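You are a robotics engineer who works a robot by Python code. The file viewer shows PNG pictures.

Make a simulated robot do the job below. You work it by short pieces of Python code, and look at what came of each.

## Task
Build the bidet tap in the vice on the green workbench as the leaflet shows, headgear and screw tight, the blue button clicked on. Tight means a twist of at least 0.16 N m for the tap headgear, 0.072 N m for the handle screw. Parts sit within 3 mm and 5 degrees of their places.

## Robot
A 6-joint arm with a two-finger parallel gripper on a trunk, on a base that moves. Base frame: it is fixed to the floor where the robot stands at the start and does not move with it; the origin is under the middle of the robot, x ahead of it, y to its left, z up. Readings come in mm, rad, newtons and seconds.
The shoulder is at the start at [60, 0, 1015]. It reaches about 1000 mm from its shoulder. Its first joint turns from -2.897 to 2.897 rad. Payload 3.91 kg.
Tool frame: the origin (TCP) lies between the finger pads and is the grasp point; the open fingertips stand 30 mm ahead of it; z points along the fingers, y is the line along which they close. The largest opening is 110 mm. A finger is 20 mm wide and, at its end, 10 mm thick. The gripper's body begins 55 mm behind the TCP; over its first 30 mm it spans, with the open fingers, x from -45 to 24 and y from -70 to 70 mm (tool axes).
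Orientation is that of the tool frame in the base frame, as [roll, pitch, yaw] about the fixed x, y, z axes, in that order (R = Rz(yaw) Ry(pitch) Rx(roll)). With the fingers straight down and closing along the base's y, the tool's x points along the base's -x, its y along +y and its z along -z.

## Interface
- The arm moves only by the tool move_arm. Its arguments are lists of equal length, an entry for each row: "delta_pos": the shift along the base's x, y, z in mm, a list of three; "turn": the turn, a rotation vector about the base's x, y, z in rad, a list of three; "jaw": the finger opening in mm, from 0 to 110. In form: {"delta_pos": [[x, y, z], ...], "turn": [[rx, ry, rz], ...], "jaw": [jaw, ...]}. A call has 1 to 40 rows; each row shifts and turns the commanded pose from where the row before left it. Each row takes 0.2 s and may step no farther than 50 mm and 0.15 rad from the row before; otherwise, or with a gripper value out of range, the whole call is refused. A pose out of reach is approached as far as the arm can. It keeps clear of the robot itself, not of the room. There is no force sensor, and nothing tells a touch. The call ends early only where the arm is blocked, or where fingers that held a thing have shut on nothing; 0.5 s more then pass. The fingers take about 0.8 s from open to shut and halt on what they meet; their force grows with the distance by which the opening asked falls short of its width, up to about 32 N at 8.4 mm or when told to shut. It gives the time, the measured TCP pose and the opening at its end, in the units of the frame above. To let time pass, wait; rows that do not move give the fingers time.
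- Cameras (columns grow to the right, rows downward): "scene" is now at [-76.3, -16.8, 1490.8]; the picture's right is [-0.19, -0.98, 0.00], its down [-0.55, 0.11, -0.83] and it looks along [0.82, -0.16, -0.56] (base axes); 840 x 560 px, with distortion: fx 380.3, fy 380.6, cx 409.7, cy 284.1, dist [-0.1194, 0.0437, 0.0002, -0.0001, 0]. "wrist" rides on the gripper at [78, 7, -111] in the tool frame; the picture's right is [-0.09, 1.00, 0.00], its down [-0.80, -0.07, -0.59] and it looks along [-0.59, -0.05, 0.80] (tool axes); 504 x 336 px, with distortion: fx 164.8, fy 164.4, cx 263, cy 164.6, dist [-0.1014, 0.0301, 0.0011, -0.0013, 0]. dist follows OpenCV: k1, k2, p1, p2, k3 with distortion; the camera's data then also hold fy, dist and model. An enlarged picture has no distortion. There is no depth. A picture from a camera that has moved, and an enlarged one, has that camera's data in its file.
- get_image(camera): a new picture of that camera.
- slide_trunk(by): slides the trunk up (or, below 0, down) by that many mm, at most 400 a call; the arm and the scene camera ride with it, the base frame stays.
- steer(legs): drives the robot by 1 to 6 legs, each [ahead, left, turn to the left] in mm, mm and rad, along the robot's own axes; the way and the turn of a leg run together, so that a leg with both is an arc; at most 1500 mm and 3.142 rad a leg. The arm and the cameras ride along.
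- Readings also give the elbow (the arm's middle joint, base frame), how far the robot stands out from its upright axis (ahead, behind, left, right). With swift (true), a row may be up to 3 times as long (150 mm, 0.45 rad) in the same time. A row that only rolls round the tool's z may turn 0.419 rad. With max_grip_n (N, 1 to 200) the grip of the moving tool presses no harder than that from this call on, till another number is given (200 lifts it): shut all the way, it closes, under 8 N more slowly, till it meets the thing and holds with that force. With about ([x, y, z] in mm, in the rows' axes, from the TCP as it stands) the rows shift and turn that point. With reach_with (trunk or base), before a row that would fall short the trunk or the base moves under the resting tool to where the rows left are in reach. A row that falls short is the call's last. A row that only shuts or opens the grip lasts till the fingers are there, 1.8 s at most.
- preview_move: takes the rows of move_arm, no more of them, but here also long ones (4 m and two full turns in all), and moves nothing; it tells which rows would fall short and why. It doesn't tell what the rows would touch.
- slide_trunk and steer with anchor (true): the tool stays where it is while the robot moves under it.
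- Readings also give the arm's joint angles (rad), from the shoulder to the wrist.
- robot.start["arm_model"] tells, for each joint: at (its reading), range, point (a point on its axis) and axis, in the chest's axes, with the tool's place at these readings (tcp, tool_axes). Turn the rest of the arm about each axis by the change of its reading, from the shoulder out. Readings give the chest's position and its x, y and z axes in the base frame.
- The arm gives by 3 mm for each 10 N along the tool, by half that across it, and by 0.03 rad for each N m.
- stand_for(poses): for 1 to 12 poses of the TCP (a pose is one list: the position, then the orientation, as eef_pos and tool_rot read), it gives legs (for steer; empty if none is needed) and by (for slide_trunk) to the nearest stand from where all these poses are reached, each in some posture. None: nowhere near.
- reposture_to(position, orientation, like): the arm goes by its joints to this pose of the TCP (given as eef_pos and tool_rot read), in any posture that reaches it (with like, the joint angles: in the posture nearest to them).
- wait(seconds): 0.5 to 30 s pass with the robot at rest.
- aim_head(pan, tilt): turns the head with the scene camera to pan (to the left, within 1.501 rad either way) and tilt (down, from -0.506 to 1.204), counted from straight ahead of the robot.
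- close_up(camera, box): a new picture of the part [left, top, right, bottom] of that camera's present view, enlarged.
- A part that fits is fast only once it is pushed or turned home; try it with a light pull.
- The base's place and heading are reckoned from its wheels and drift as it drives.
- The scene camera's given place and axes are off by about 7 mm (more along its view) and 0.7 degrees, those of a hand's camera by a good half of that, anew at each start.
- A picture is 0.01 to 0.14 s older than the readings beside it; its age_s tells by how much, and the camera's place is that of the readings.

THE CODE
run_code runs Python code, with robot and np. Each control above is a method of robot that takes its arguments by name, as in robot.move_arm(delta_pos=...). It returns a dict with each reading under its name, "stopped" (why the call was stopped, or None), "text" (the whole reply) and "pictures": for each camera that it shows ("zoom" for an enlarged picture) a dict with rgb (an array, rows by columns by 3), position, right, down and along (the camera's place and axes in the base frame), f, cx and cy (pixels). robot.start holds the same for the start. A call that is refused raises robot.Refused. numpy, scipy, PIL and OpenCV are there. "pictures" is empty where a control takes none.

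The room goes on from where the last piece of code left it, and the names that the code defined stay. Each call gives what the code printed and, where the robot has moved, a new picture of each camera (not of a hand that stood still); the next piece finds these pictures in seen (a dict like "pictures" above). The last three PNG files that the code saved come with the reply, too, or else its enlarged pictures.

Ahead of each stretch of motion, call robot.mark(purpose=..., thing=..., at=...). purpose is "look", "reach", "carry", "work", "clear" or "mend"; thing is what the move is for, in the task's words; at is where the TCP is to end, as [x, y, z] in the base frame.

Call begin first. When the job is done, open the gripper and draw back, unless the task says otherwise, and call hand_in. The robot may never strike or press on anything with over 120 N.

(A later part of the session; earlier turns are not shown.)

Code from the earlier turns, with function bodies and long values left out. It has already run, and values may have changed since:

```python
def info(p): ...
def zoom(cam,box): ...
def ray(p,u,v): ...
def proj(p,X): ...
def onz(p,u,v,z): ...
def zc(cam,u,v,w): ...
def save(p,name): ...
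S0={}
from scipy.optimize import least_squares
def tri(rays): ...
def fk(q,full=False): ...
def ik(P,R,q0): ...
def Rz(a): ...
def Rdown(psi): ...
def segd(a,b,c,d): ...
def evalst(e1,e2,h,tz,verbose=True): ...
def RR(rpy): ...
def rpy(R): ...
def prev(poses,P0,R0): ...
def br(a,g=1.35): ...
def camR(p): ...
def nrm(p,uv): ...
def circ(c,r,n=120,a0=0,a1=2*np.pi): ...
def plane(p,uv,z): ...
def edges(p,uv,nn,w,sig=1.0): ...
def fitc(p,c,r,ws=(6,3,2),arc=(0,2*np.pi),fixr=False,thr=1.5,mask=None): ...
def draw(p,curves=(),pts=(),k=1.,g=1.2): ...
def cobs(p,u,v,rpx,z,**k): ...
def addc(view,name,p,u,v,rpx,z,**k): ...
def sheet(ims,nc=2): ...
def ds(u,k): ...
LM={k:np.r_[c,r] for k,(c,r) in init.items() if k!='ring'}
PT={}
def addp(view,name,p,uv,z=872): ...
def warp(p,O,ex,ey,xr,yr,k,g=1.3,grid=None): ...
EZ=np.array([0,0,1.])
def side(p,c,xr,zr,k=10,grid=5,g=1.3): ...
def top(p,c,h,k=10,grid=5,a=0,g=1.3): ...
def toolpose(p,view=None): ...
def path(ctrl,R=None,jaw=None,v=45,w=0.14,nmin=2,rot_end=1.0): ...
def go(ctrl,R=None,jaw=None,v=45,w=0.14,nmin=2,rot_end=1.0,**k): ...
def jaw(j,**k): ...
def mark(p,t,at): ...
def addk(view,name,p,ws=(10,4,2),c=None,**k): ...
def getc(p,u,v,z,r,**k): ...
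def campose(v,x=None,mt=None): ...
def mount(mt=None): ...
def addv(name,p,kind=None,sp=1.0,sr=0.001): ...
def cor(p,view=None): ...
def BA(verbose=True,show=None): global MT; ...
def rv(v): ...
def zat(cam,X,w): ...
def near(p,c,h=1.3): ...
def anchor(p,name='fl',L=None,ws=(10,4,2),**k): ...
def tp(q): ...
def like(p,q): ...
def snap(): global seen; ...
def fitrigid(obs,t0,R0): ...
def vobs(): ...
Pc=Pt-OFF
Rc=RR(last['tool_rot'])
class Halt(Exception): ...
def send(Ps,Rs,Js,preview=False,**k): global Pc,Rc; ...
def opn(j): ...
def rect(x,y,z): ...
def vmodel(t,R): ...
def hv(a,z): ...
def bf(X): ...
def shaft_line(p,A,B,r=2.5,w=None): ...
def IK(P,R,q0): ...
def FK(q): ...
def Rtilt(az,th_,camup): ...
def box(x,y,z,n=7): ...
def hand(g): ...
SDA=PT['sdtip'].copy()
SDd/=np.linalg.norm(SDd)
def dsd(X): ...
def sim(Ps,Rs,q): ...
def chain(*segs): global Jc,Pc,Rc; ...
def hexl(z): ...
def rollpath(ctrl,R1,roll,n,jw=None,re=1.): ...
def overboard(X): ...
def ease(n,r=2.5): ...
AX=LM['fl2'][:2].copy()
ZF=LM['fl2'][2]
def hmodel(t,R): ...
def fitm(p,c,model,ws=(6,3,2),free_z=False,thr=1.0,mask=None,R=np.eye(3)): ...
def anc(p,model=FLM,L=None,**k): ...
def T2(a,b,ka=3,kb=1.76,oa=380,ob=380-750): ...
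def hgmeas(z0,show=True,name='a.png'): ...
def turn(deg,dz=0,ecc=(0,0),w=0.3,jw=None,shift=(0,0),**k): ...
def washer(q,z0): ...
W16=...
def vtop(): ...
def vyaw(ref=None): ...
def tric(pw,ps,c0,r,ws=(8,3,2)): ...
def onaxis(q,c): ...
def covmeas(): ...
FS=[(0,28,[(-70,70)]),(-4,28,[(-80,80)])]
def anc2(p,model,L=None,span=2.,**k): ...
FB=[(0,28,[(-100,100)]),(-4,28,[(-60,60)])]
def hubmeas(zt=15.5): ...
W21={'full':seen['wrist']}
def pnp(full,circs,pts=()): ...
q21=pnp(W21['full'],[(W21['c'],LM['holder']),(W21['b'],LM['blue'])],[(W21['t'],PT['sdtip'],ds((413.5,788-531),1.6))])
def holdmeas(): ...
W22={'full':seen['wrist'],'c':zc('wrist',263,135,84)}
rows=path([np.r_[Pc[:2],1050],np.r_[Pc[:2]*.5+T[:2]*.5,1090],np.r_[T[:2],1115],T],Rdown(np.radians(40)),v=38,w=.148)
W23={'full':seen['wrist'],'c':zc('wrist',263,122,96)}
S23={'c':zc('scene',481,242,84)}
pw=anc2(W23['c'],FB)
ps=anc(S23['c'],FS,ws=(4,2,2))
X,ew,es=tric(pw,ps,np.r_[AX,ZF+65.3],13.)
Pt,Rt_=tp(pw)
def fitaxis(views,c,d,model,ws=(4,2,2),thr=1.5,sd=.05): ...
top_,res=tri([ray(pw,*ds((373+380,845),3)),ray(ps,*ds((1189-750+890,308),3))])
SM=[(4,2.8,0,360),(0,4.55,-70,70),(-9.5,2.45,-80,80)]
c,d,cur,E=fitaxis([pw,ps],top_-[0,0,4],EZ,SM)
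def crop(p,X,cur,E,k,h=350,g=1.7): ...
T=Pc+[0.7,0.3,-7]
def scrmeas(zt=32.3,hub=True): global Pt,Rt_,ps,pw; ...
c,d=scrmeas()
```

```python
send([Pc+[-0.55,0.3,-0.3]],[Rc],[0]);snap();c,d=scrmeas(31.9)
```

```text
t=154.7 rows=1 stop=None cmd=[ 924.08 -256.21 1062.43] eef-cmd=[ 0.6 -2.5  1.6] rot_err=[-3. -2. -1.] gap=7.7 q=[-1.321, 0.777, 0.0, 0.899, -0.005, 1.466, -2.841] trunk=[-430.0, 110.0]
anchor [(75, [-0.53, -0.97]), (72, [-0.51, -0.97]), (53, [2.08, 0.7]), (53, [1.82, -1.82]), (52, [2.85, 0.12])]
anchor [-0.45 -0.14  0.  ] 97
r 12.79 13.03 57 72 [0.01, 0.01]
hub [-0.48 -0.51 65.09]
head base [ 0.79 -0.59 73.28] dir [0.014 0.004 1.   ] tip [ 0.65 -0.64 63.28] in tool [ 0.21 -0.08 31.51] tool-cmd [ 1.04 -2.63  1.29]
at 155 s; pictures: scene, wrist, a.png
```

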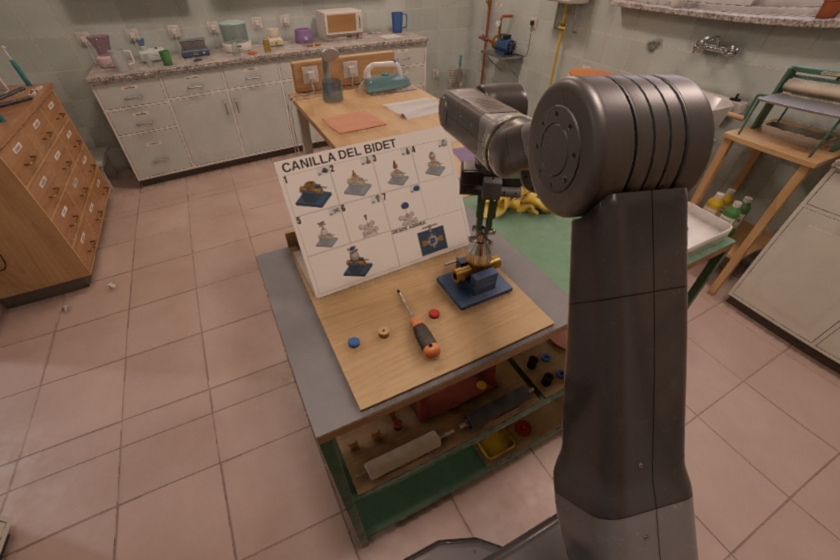

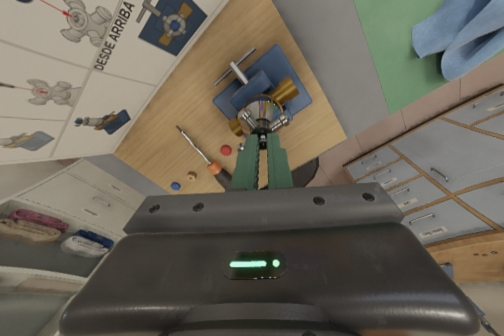

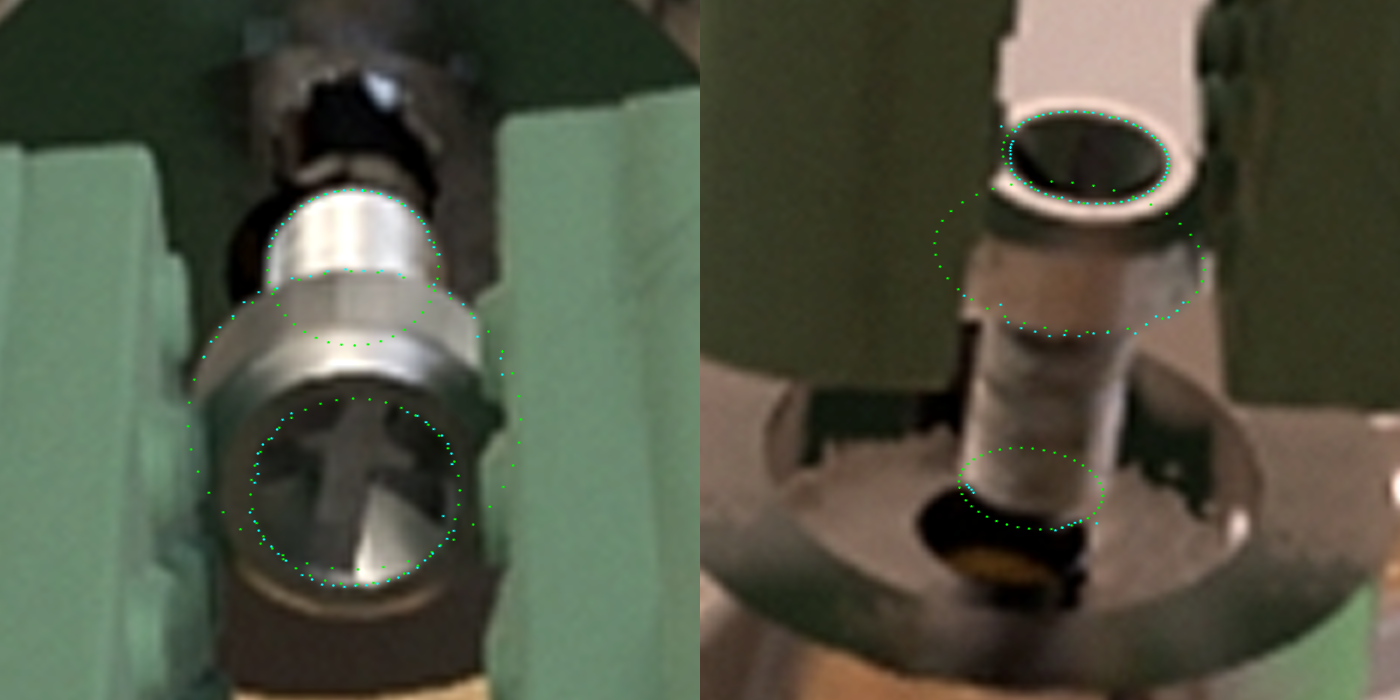

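```python
go([Pc+[-0.7,0.2,-0.9]],nmin=3);snap();c,d=scrmeas(31.7)
```

```text
t=155.4 rows=3 stop=None cmd=[ 923.38 -256.01 1061.53] eef-cmd=[ 0.4 -3.7  1.5] rot_err=[-3. -2. -1.] gap=7.7 q=[-1.321, 0.777, 0.0, 0.899, -0.005, 1.464, -2.841] trunk=[-430.0, 110.0]
anchor [(77, [0.4, 1.85]), (57, [3.18, 3.2]), (51, [2.81, 1.19]), (47, [1.2, 2.17]), (47, [1.09, -3.23])]
anchor [-0.42 -0.06  0.  ] 96
r 12.81 12.98 57 70 [0.1, 0.1]
hub [-0.58 -0.47 65.08]
head base [ 0.18  0.12 72.74] dir [ 0.015 -0.004  1.   ] tip [ 0.02  0.16 62.74] in tool [ 0.13  0.   31.66] tool-cmd [ 1.1  -1.94  1.8 ]
at 155 s; pictures: scene, wrist, a.png
```

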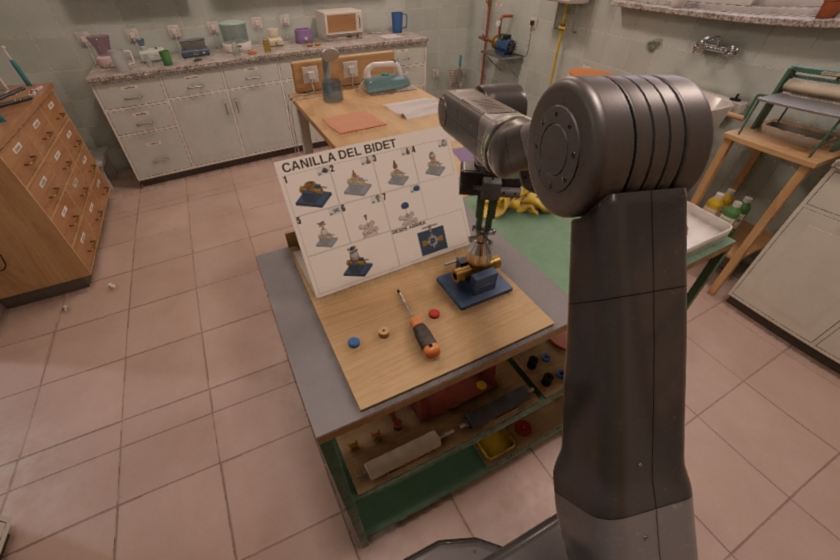

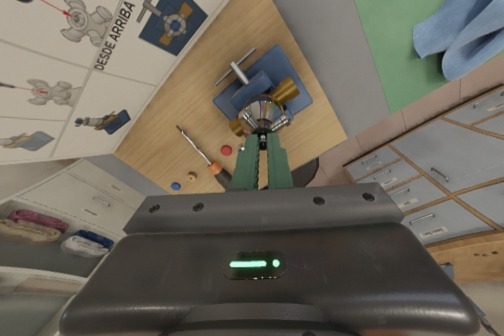

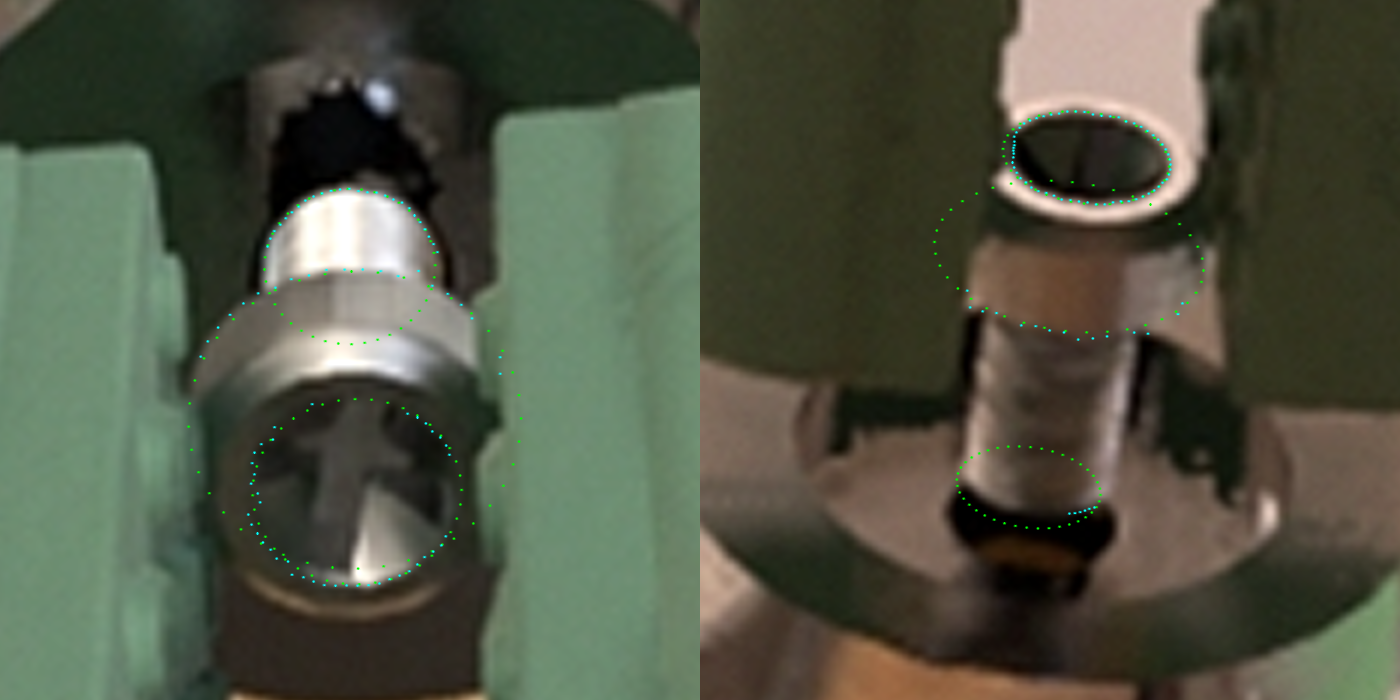

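```python
T=Pc+[-0.1,-0.35,-4.4];go([np.r_[T[:2],Pc[2]],T],v=1.2);snap();c,d=scrmeas(31.7)
```

```text
t=156.9 rows=7 stop=None cmd=[ 923.28 -256.36 1057.13] eef-cmd=[ 0.6 -1.6  1.1] rot_err=[-3. -2. -1.] gap=7.7 q=[-1.323, 0.778, 0.0, 0.911, -0.005, 1.452, -2.84] trunk=[-430.0, 110.0]
anchor [(75, [1.53, 0.52]), (72, [1.47, 0.58]), (49, [2.02, 2.05]), (48, [-1.95, 3.01]), (47, [2.03, -3.01])]
anchor [-0.46 -0.14  0.  ] 96
r 12.81 13.13 48 58 [0.05, 0.05]
hub [-0.57 -0.5  65.24]
head base [-0.41 -0.3  68.27] dir [-0.002  0.006  1.   ] tip [-0.39 -0.37 58.27] in tool [ 0.02  0.01 31.95] tool-cmd [ 0.7  -1.98  2.03]
at 157 s; pictures: scene, wrist, a.png
```

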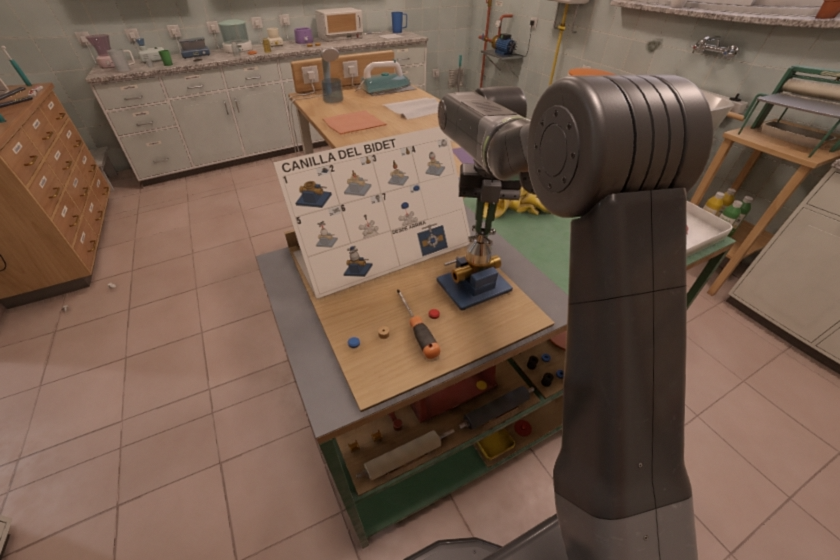

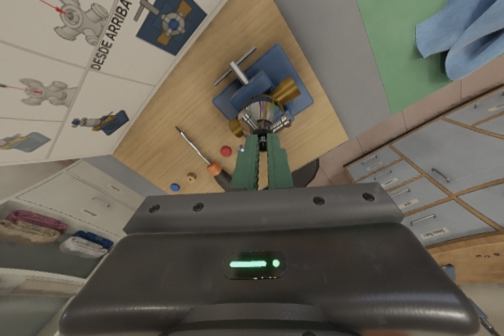

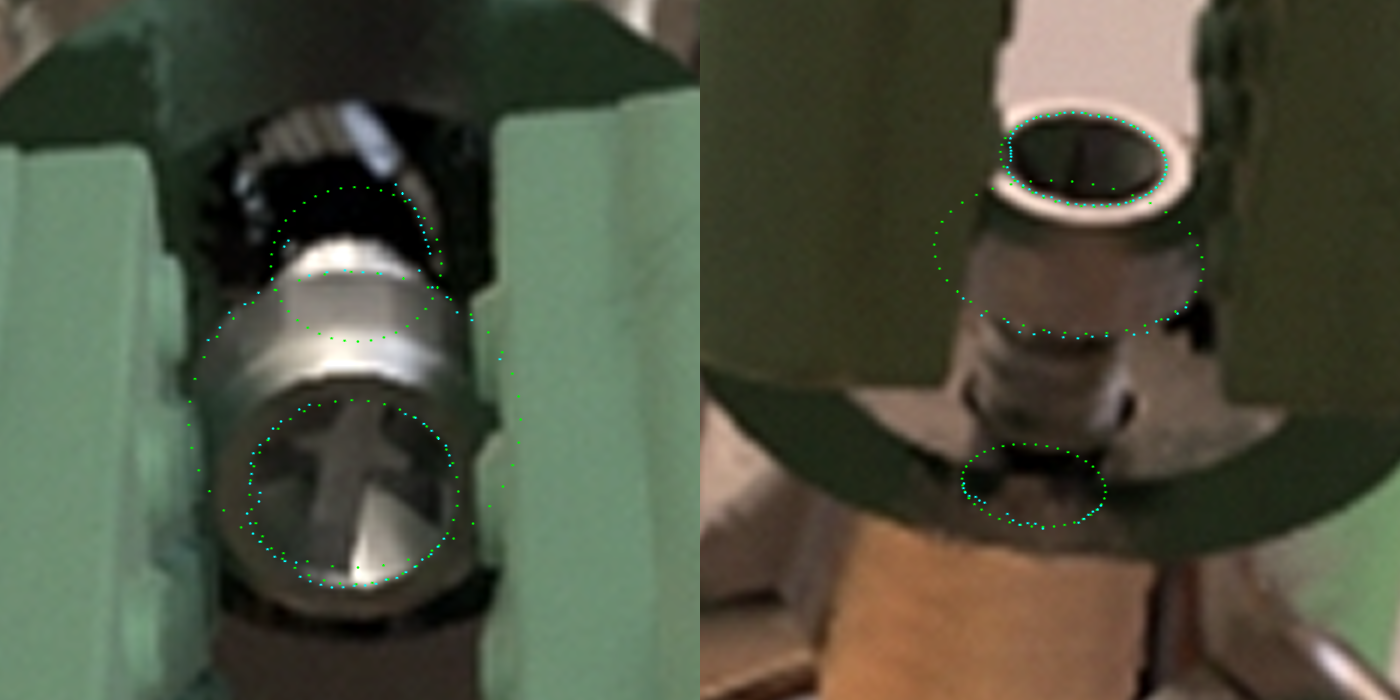

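```python
SM=[(4,2.8,0,360),(0,4.55,-70,70)]
go([Pc+[0.15,0.15,-1.6]],nmin=3);snap();c,d=scrmeas(31.8)
```

```text
t=157.6 rows=3 stop=None cmd=[ 923.43 -256.21 1055.53] eef-cmd=[ 0.9 -2.9  1.7] rot_err=[-3. -2. -1.] gap=7.7 q=[-1.321, 0.78, 0.0, 0.913, -0.005, 1.449, -2.84] trunk=[-430.0, 110.0]
anchor [(79, [0.9, 0.38]), (64, [0.88, 0.41]), (52, [3.26, 2.0]), (52, [1.07, -2.24]), (50, [1.99, 2.84])]
anchor [-0.37 -0.09  0.  ] 96
r 12.86 12.62 45 47 [0.12, 0.12]
hub [-0.72 -0.6  64.88]
head base [ 0.23 -0.1  66.24] dir [-0.117  0.038  0.992] tip [ 1.4  -0.48 56.31] in tool [ 0.2   0.24 32.46] tool-cmd [ 0.92 -1.85  2.1 ]
at 158 s; pictures: scene, wrist, a.png
```

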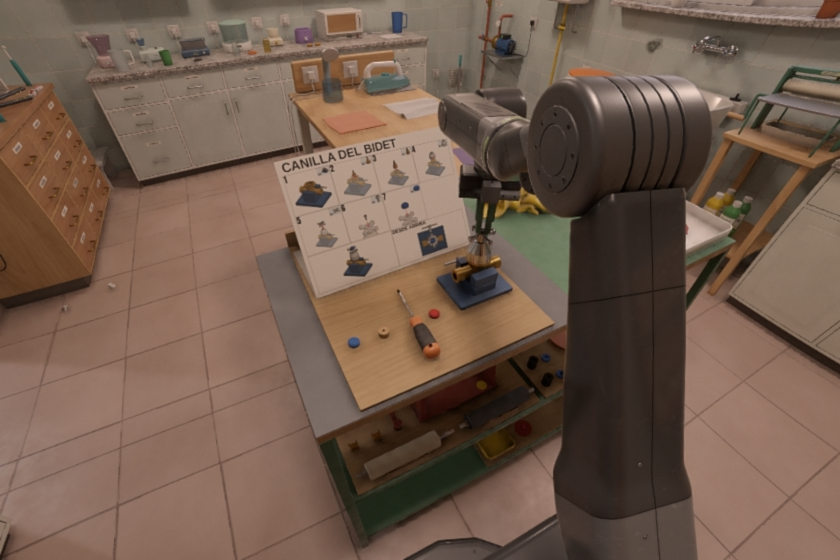

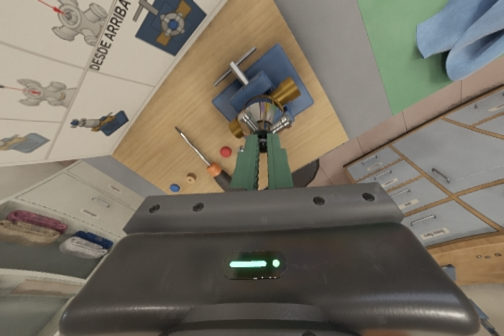

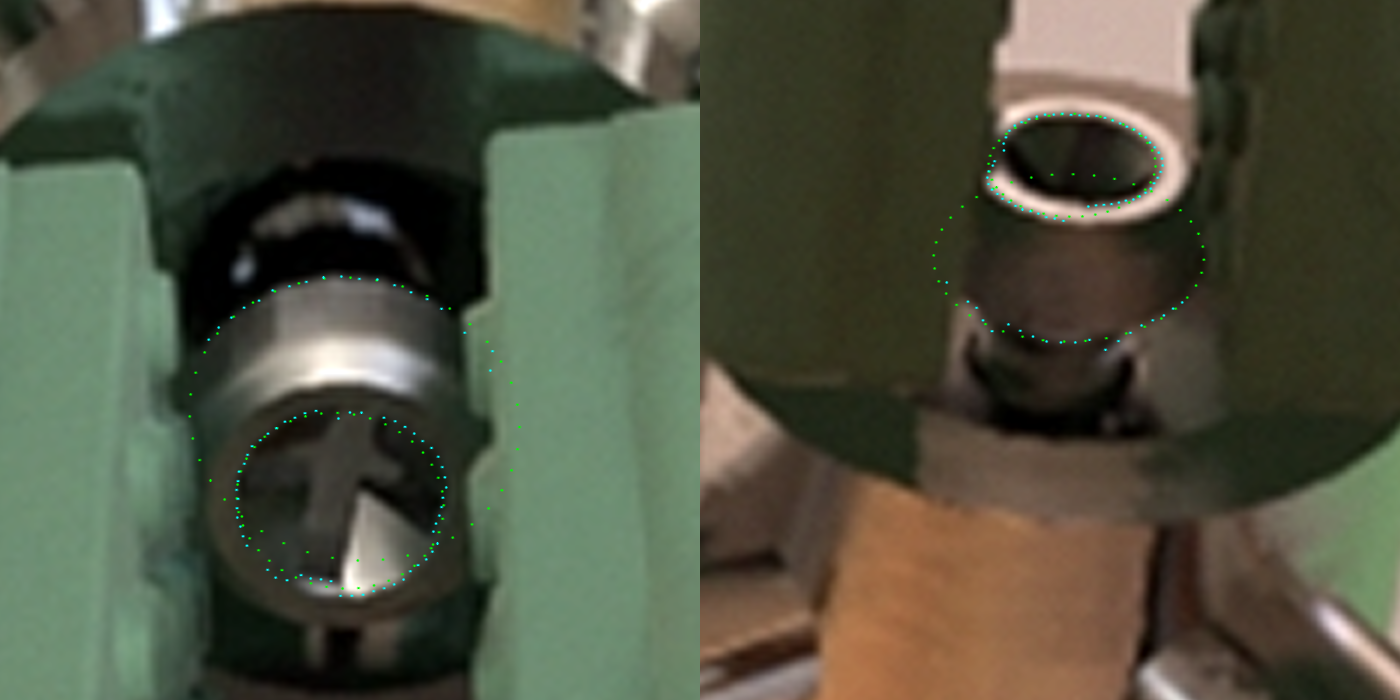

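```python
ps_old=ps
go([Pc+[0,0,-1.0]],nmin=2);snap();c,d=scrmeas(31.8)
def ringz(ps,z0,r=2.75):
    best=None
    for dz in np.arange(-1.5,1.6,.5):
        try: c,_,e=fitc(ps,np.r_[AX,ZF+z0+dz],r,ws=(2,1.5,1.5),fixr=True,thr=6)
        except Exception: continue
        if best is None or len(e)>best[0]: best=(len(e),c)
    return onaxis(ps,best[1]),best[0]
print(ringz(ps_old,70.6),ringz(ps,69.7))
```

```text
t=158.2 rows=2 stop=None cmd=[ 923.43 -256.21 1054.53] eef-cmd=[ 0.9 -2.9  2.6] rot_err=[-7. -6. -0.] gap=7.7 q=[-1.323, 0.78, 0.0, 0.911, -0.005, 1.449, -2.84] trunk=[-430.0, 110.0]
anchor [(76, [0.89, 0.36]), (49, [3.29, -0.03]), (48, [1.96, 2.72]), (47, [1.69, 0.71]), (47, [0.1, 2.11])]
anchor [-0.42 -0.12  0.  ] 98
r 12.85 12.62 46 52 [0.09, 0.09]
hub [-0.72 -0.63 64.91]
head base [ 0.02 -0.1  66.33] dir [-0.038  0.03   0.999] tip [ 0.4  -0.39 56.34] in tool [ 0.04  0.08 32.34] tool-cmd [ 0.9  -1.83  3.07]
((np.float64(70.36), -0.08), 120) ((np.float64(70.35), -0.09), 120)
at 158 s; pictures: scene, wrist, a.png
```

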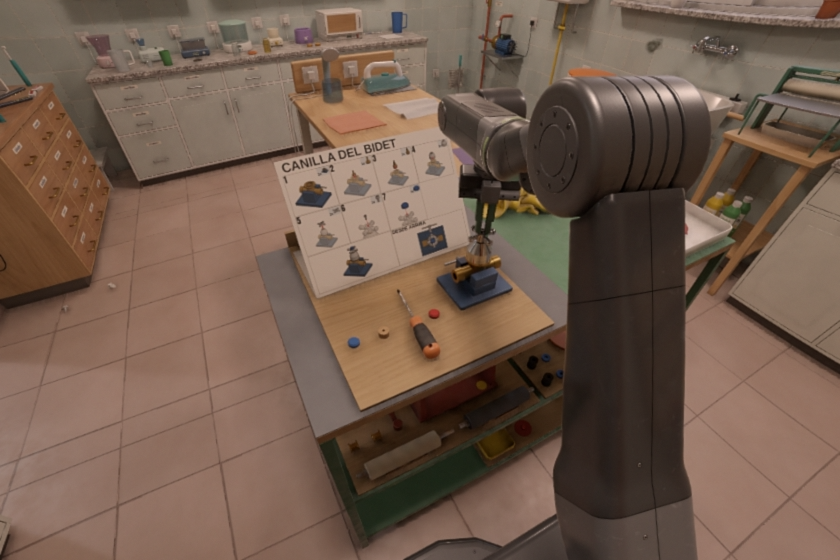

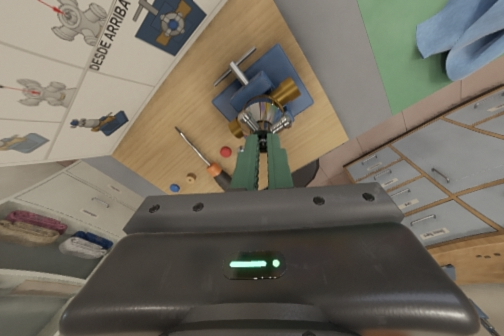

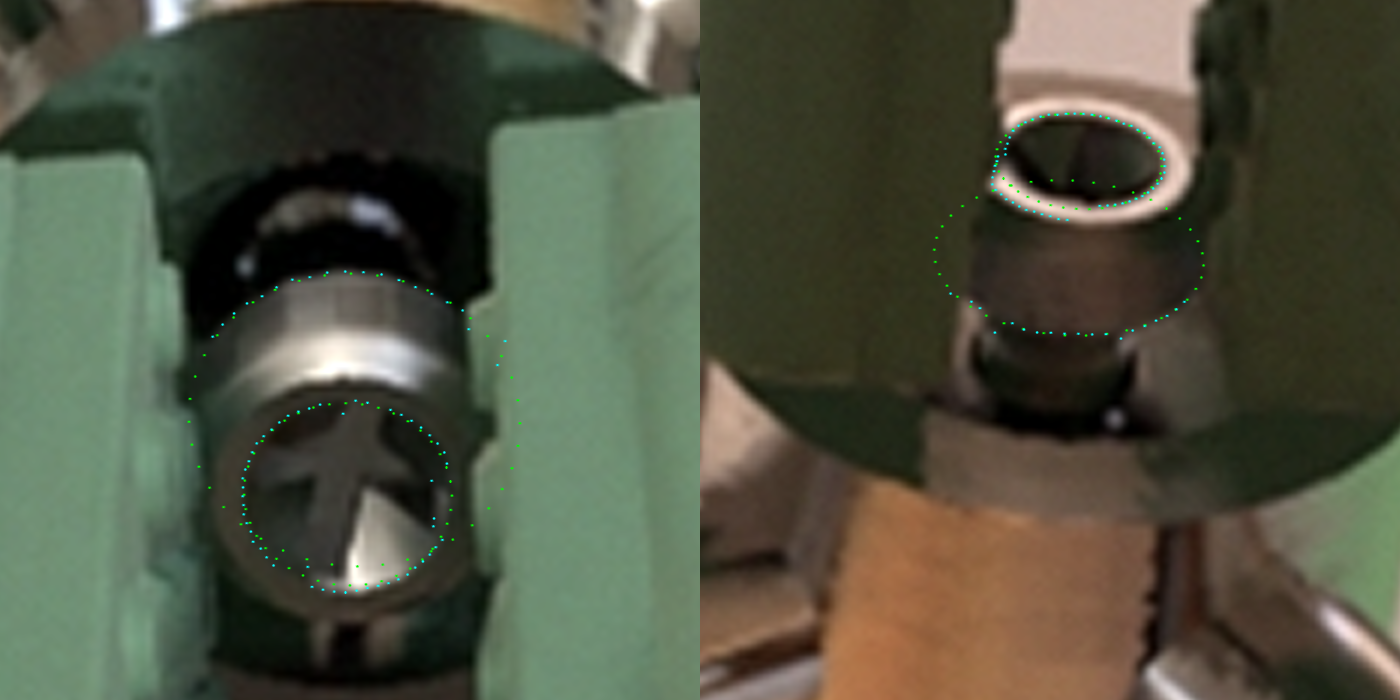

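```python
mark('work','handle screw',Pc)
turn(-188,-0.5,w=.25,shift=(0.2,0.1));snap();c,d=scrmeas(31.9);print(ringz(ps,70))
```

```text
t=162.0 rows=16 stop=None cmd=[ 923.63 -256.11 1054.03] eef-cmd=[ 0.4 -2.3  1.1] rot_err=[ 3. -2.  0.] gap=7.7 q=[-1.319, 0.78, 0.0, 0.913, 0.0, 1.445, 0.438] trunk=[-430.0, 110.0]
anchor [(68, [0.46, 0.87]), (64, [-1.71, -0.99]), (55, [0.56, 0.76]), (52, [-0.98, 0.88]), (51, [1.0, 2.94])]
anchor [-0.36 -0.06  0.  ] 98
r 13.03 13.26 49 48 [0.03, 0.03]
hub [-0.56 -0.48 65.31]
head base [-0.05 -0.05 65.9 ] dir [0.01  0.009 1.   ] tip [-0.15 -0.14 55.9 ] in tool [ 0.18 -0.1  31.74] tool-cmd [ 0.93 -1.88  2.54]
((np.float64(69.9), -0.09), 111)
at 162 s; pictures: scene, wrist, a.png
```

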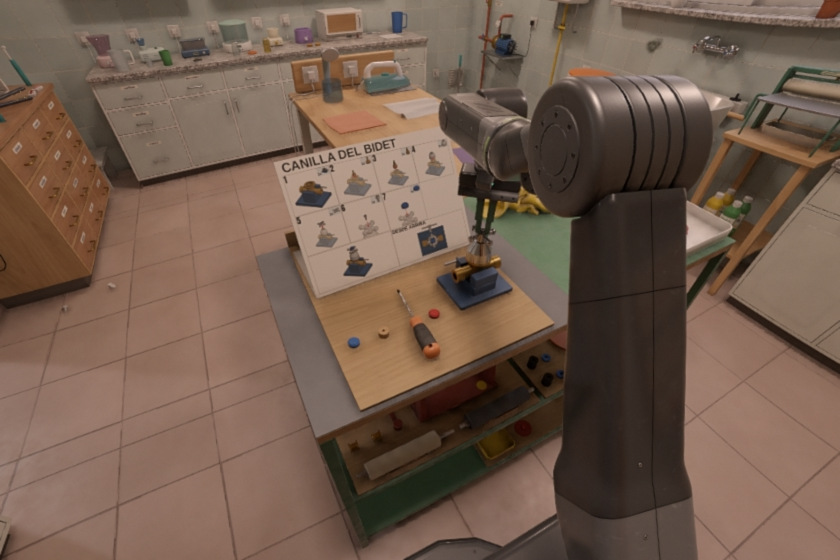

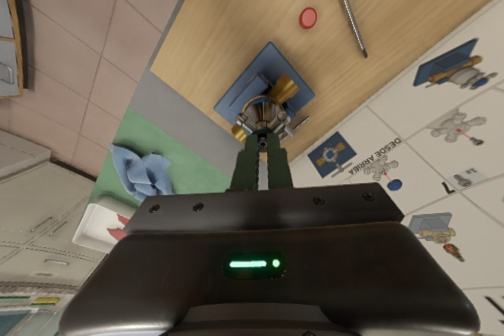

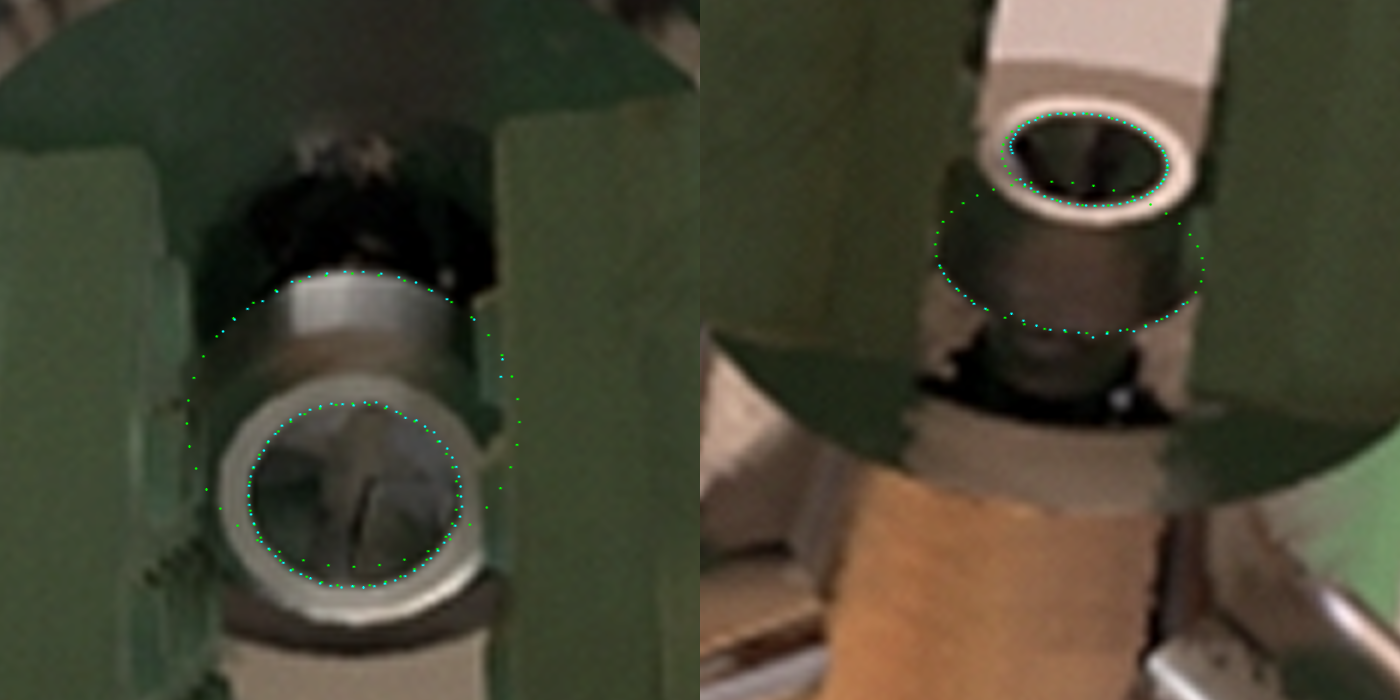

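```python
mark('clear','handle screw',Pc+[0,0,20])
send([Pc+[0,0,1.2]],[Rc],[0])
opn(24);snap()
W24={'full':seen['wrist']}
c,d=scrmeas(32.2);print(ringz(ps,70));print(ringz(ps,68))
save(np.hstack([top(pw,c+[0,0,z],6,50,grid=None,g=2) for z in(1,2,3)]),'b.png')
```

```text
t=162.3 rows=1 stop=None cmd=[ 923.63 -256.11 1055.23] eef-cmd=[ 0.4 -2.3 -0.1] rot_err=[ 1. -1. -1.] gap=7.7 q=[-1.319, 0.78, 0.0, 0.913, 0.0, 1.445, 0.438] trunk=[-430.0, 110.0]
t=163.1 rows=1 stop=None cmd=[ 923.63 -256.11 1055.23] eef-cmd=[ 0.9 -2.8  1.8] rot_err=[4. 2. 4.] gap=23.3 q=[-1.319, 0.778, 0.0, 0.915, 0.005, 1.445, 0.433] trunk=[-430.0, 110.0]
anchor [(70, [0.86, 1.95]), (65, [-1.01, -0.29]), (52, [-0.85, 2.12]), (51, [0.1, -0.03]), (51, [-0.9, -0.68])]
anchor [-0.36 -0.14  0.  ] 98
r 13.03 13.27 92 84 [0.0, 0.0]
hub [-0.68 -0.6  65.38]
head base [-0.09 -0.24 66.2 ] dir [-0.16  -0.041  0.986] tip [ 1.51  0.17 56.34] in tool [-1.15 -0.43 31.86] tool-cmd [-0.39 -2.58  1.77]
((np.float64(69.92), -0.16), 113)
((np.float64(69.92), -0.16), 113)
at 163 s; pictures: scene, wrist, a.png, b.png
```

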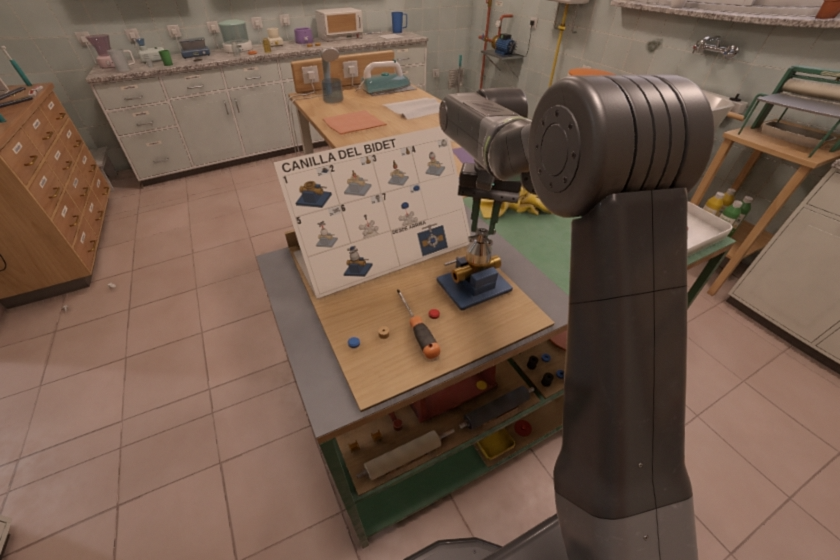

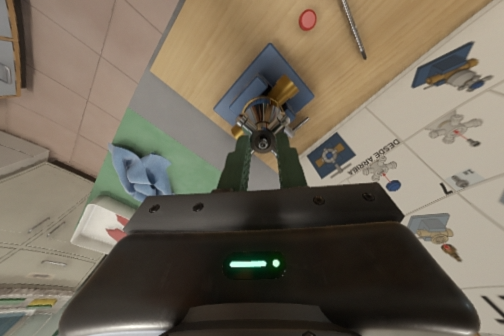

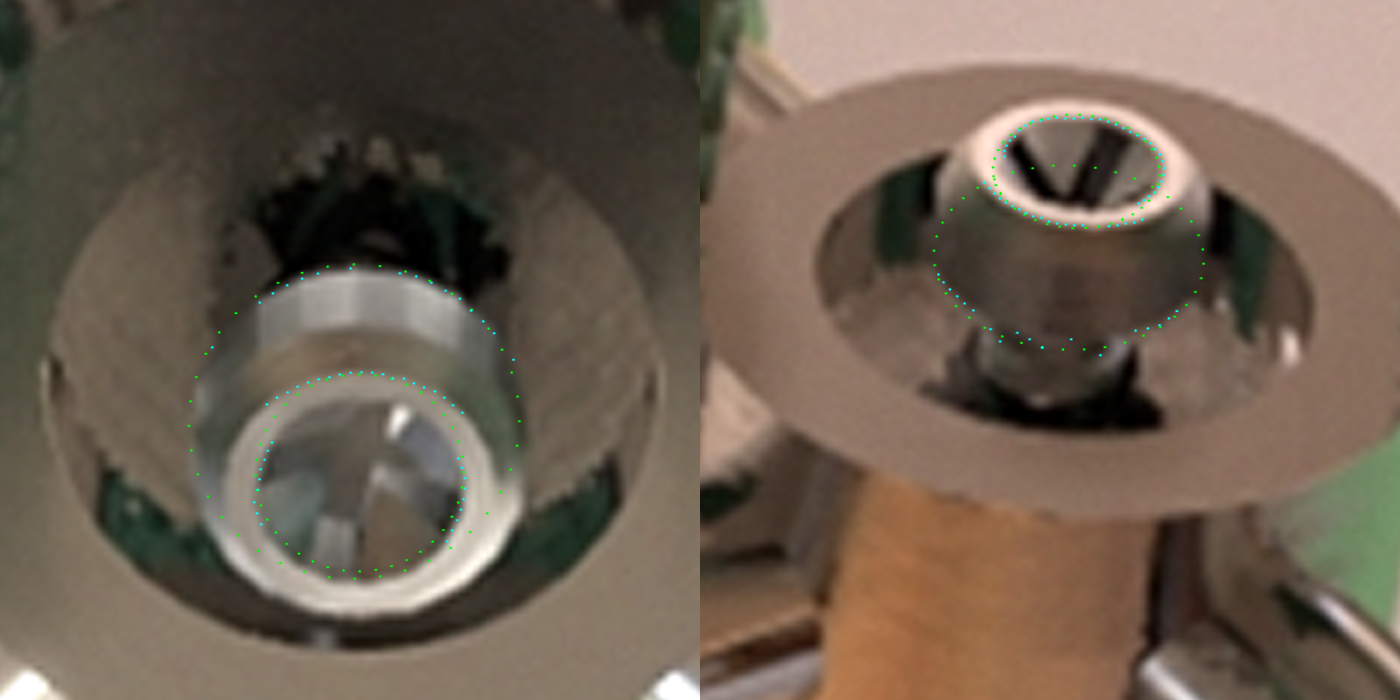

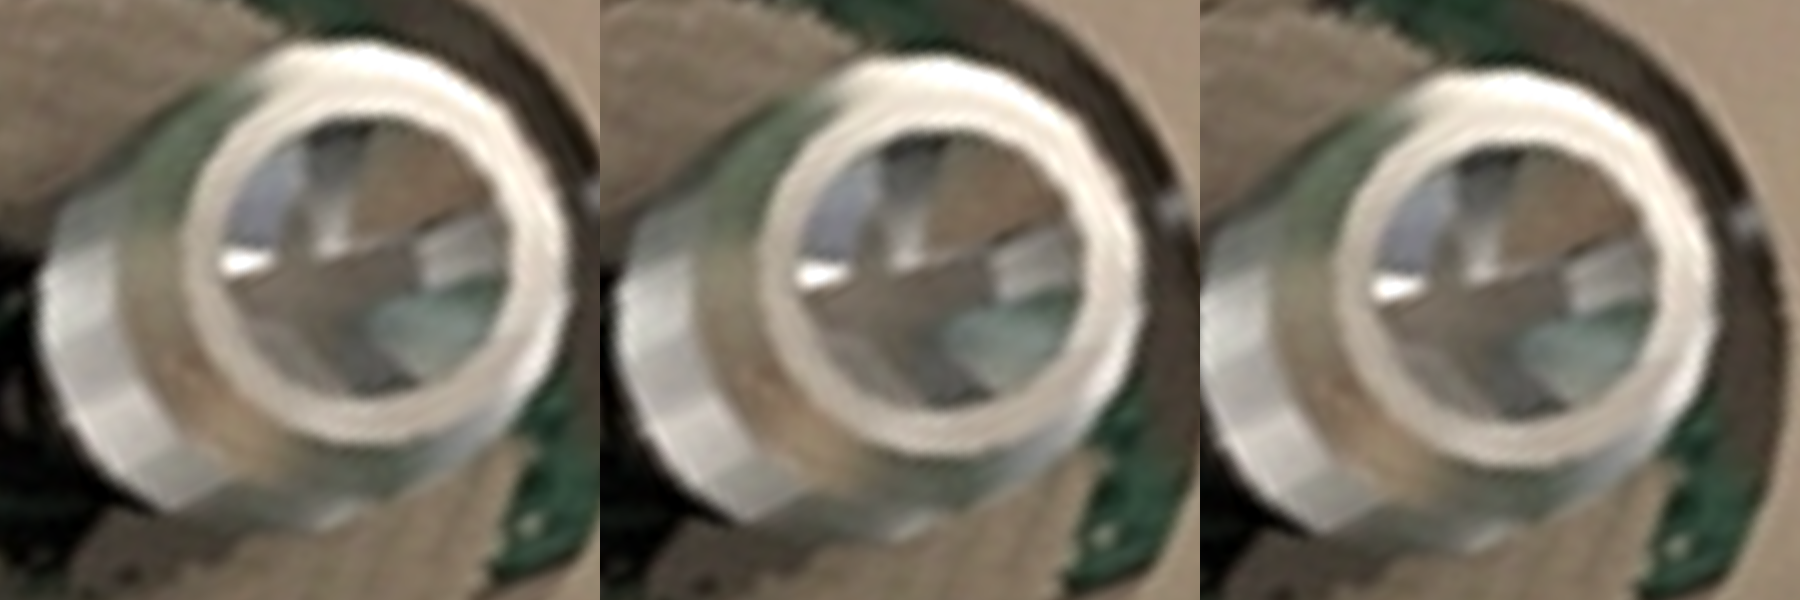

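```python
def sil(p,A,d,ss,r,w,thr=2.):
    """centre offsets (mm) of a body of half width r along the axis"""
    P=A+np.array(ss,float)[:,None]*d;n=np.cross(d,P[len(P)//2]-p['position']);n/=np.linalg.norm(n);out=[]
    for sg in(1,-1):
        uv=proj(p,P+sg*r*n);nn=proj(p,P+sg*r*n+n)-uv;sc=np.linalg.norm(nn,axis=1);nn/=sc[:,None]
        e,g,ok=edges(p,uv,nn,w*float(np.median(sc)));ok&=g>thr
        out.append(np.where(ok,sg*r+((e-uv)*nn).sum(1)/sc,np.nan))
    return (out[0]+out[1])/2,(out[0]-out[1])/2,n
q22=pnp(W22['full'],[(W22['b'],LM['blue']),(W22['c'],LM['holder'])])
Sn=cor(zc('scene',420,324,108))
vs=[like(W22['sd'],q22),like(W21['sd1'],q21),cor(S0['sd'],'S0'),Sn,cor(W16['sd'])]
A=SDA.copy();d=SDd.copy()
for it in range(2):
    M=[];b=[]
    for p in vs:
        for ss,r,w in[(np.arange(4,14,1),2.6,1.3),(np.arange(20,50,2),3,1.3),(np.arange(60,92,2),3,1.3),(np.arange(107,116,1),13.3,2),(np.arange(160,185,2),16.3,2)]:
            c_,h_,n=sil(p,A,d,ss,r,w)
            if np.isfinite(c_).sum()>3:
                M.append(np.r_[n,n*ss.mean()/100]);b.append(np.nanmedian(c_))
                if it: print(f'{ss.mean():.0f}: c={b[-1]:.2f} h={np.nanmedian(h_):.2f}',end=' | ')
        if it: print()
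    M=np.array(M);b=np.array(b)
    x=least_squares(lambda x:np.r_[M@x-b,x[:3]@d,x[3:]@d],np.zeros(6),loss='cauchy',f_scale=.2).x
    A=A+x[:3];d=d+x[3:]/100;d/=np.linalg.norm(d)
print(A,d,'az',np.degrees(np.arctan2(-d[1],-d[0])),'el',np.degrees(np.arcsin(d[2])),[bf(A+s*d) for s in(0,165,203)])
SDA,SDd=A,d
save(np.vstack([shaft_line(p,A,A+d) for p in(vs[0],vs[2],vs[3],vs[4])]),'a.png')
```

```text
[-0.25 -0.84  0.  ] 9.43 70
   [ 0.22 -1.47  0.  ] 11.03 83
pnp [-0.32  2.36 -1.9 ] [-0.7 -0.9  1. ] [0.13 0.13 0.18]
8: c=-0.21 h=2.99 | 34: c=-0.44 h=2.36 | 75: c=0.10 h=2.43 | 111: c=0.02 h=13.04 | 172: c=-0.84 h=17.06 | 
172: c=-0.61 h=17.18 | 
8: c=0.05 h=2.22 | 34: c=-0.37 h=2.69 | 75: c=-0.38 h=2.69 | 111: c=0.02 h=13.61 | 172: c=-0.02 h=16.94 | 
8: c=0.19 h=3.00 | 34: c=-0.45 h=2.43 | 75: c=-0.38 h=2.34 | 111: c=0.22 h=13.17 | 172: c=0.19 h=16.33 | 
8: c=-0.15 h=2.37 | 111: c=0.05 h=13.66 | 172: c=-0.16 h=16.83 | 
[ 789.48149831 -145.6177825   874.22925011] [-0.39238326 -0.91778235  0.06091737] az 66.85163973049637 el 3.492470634836803 [array([183.9, 237.1,   5.8]), array([167.7,  73.2,  15.9]), array([164. ,  35.4,  18.2])]
at 163 s; pictures: a.png
```

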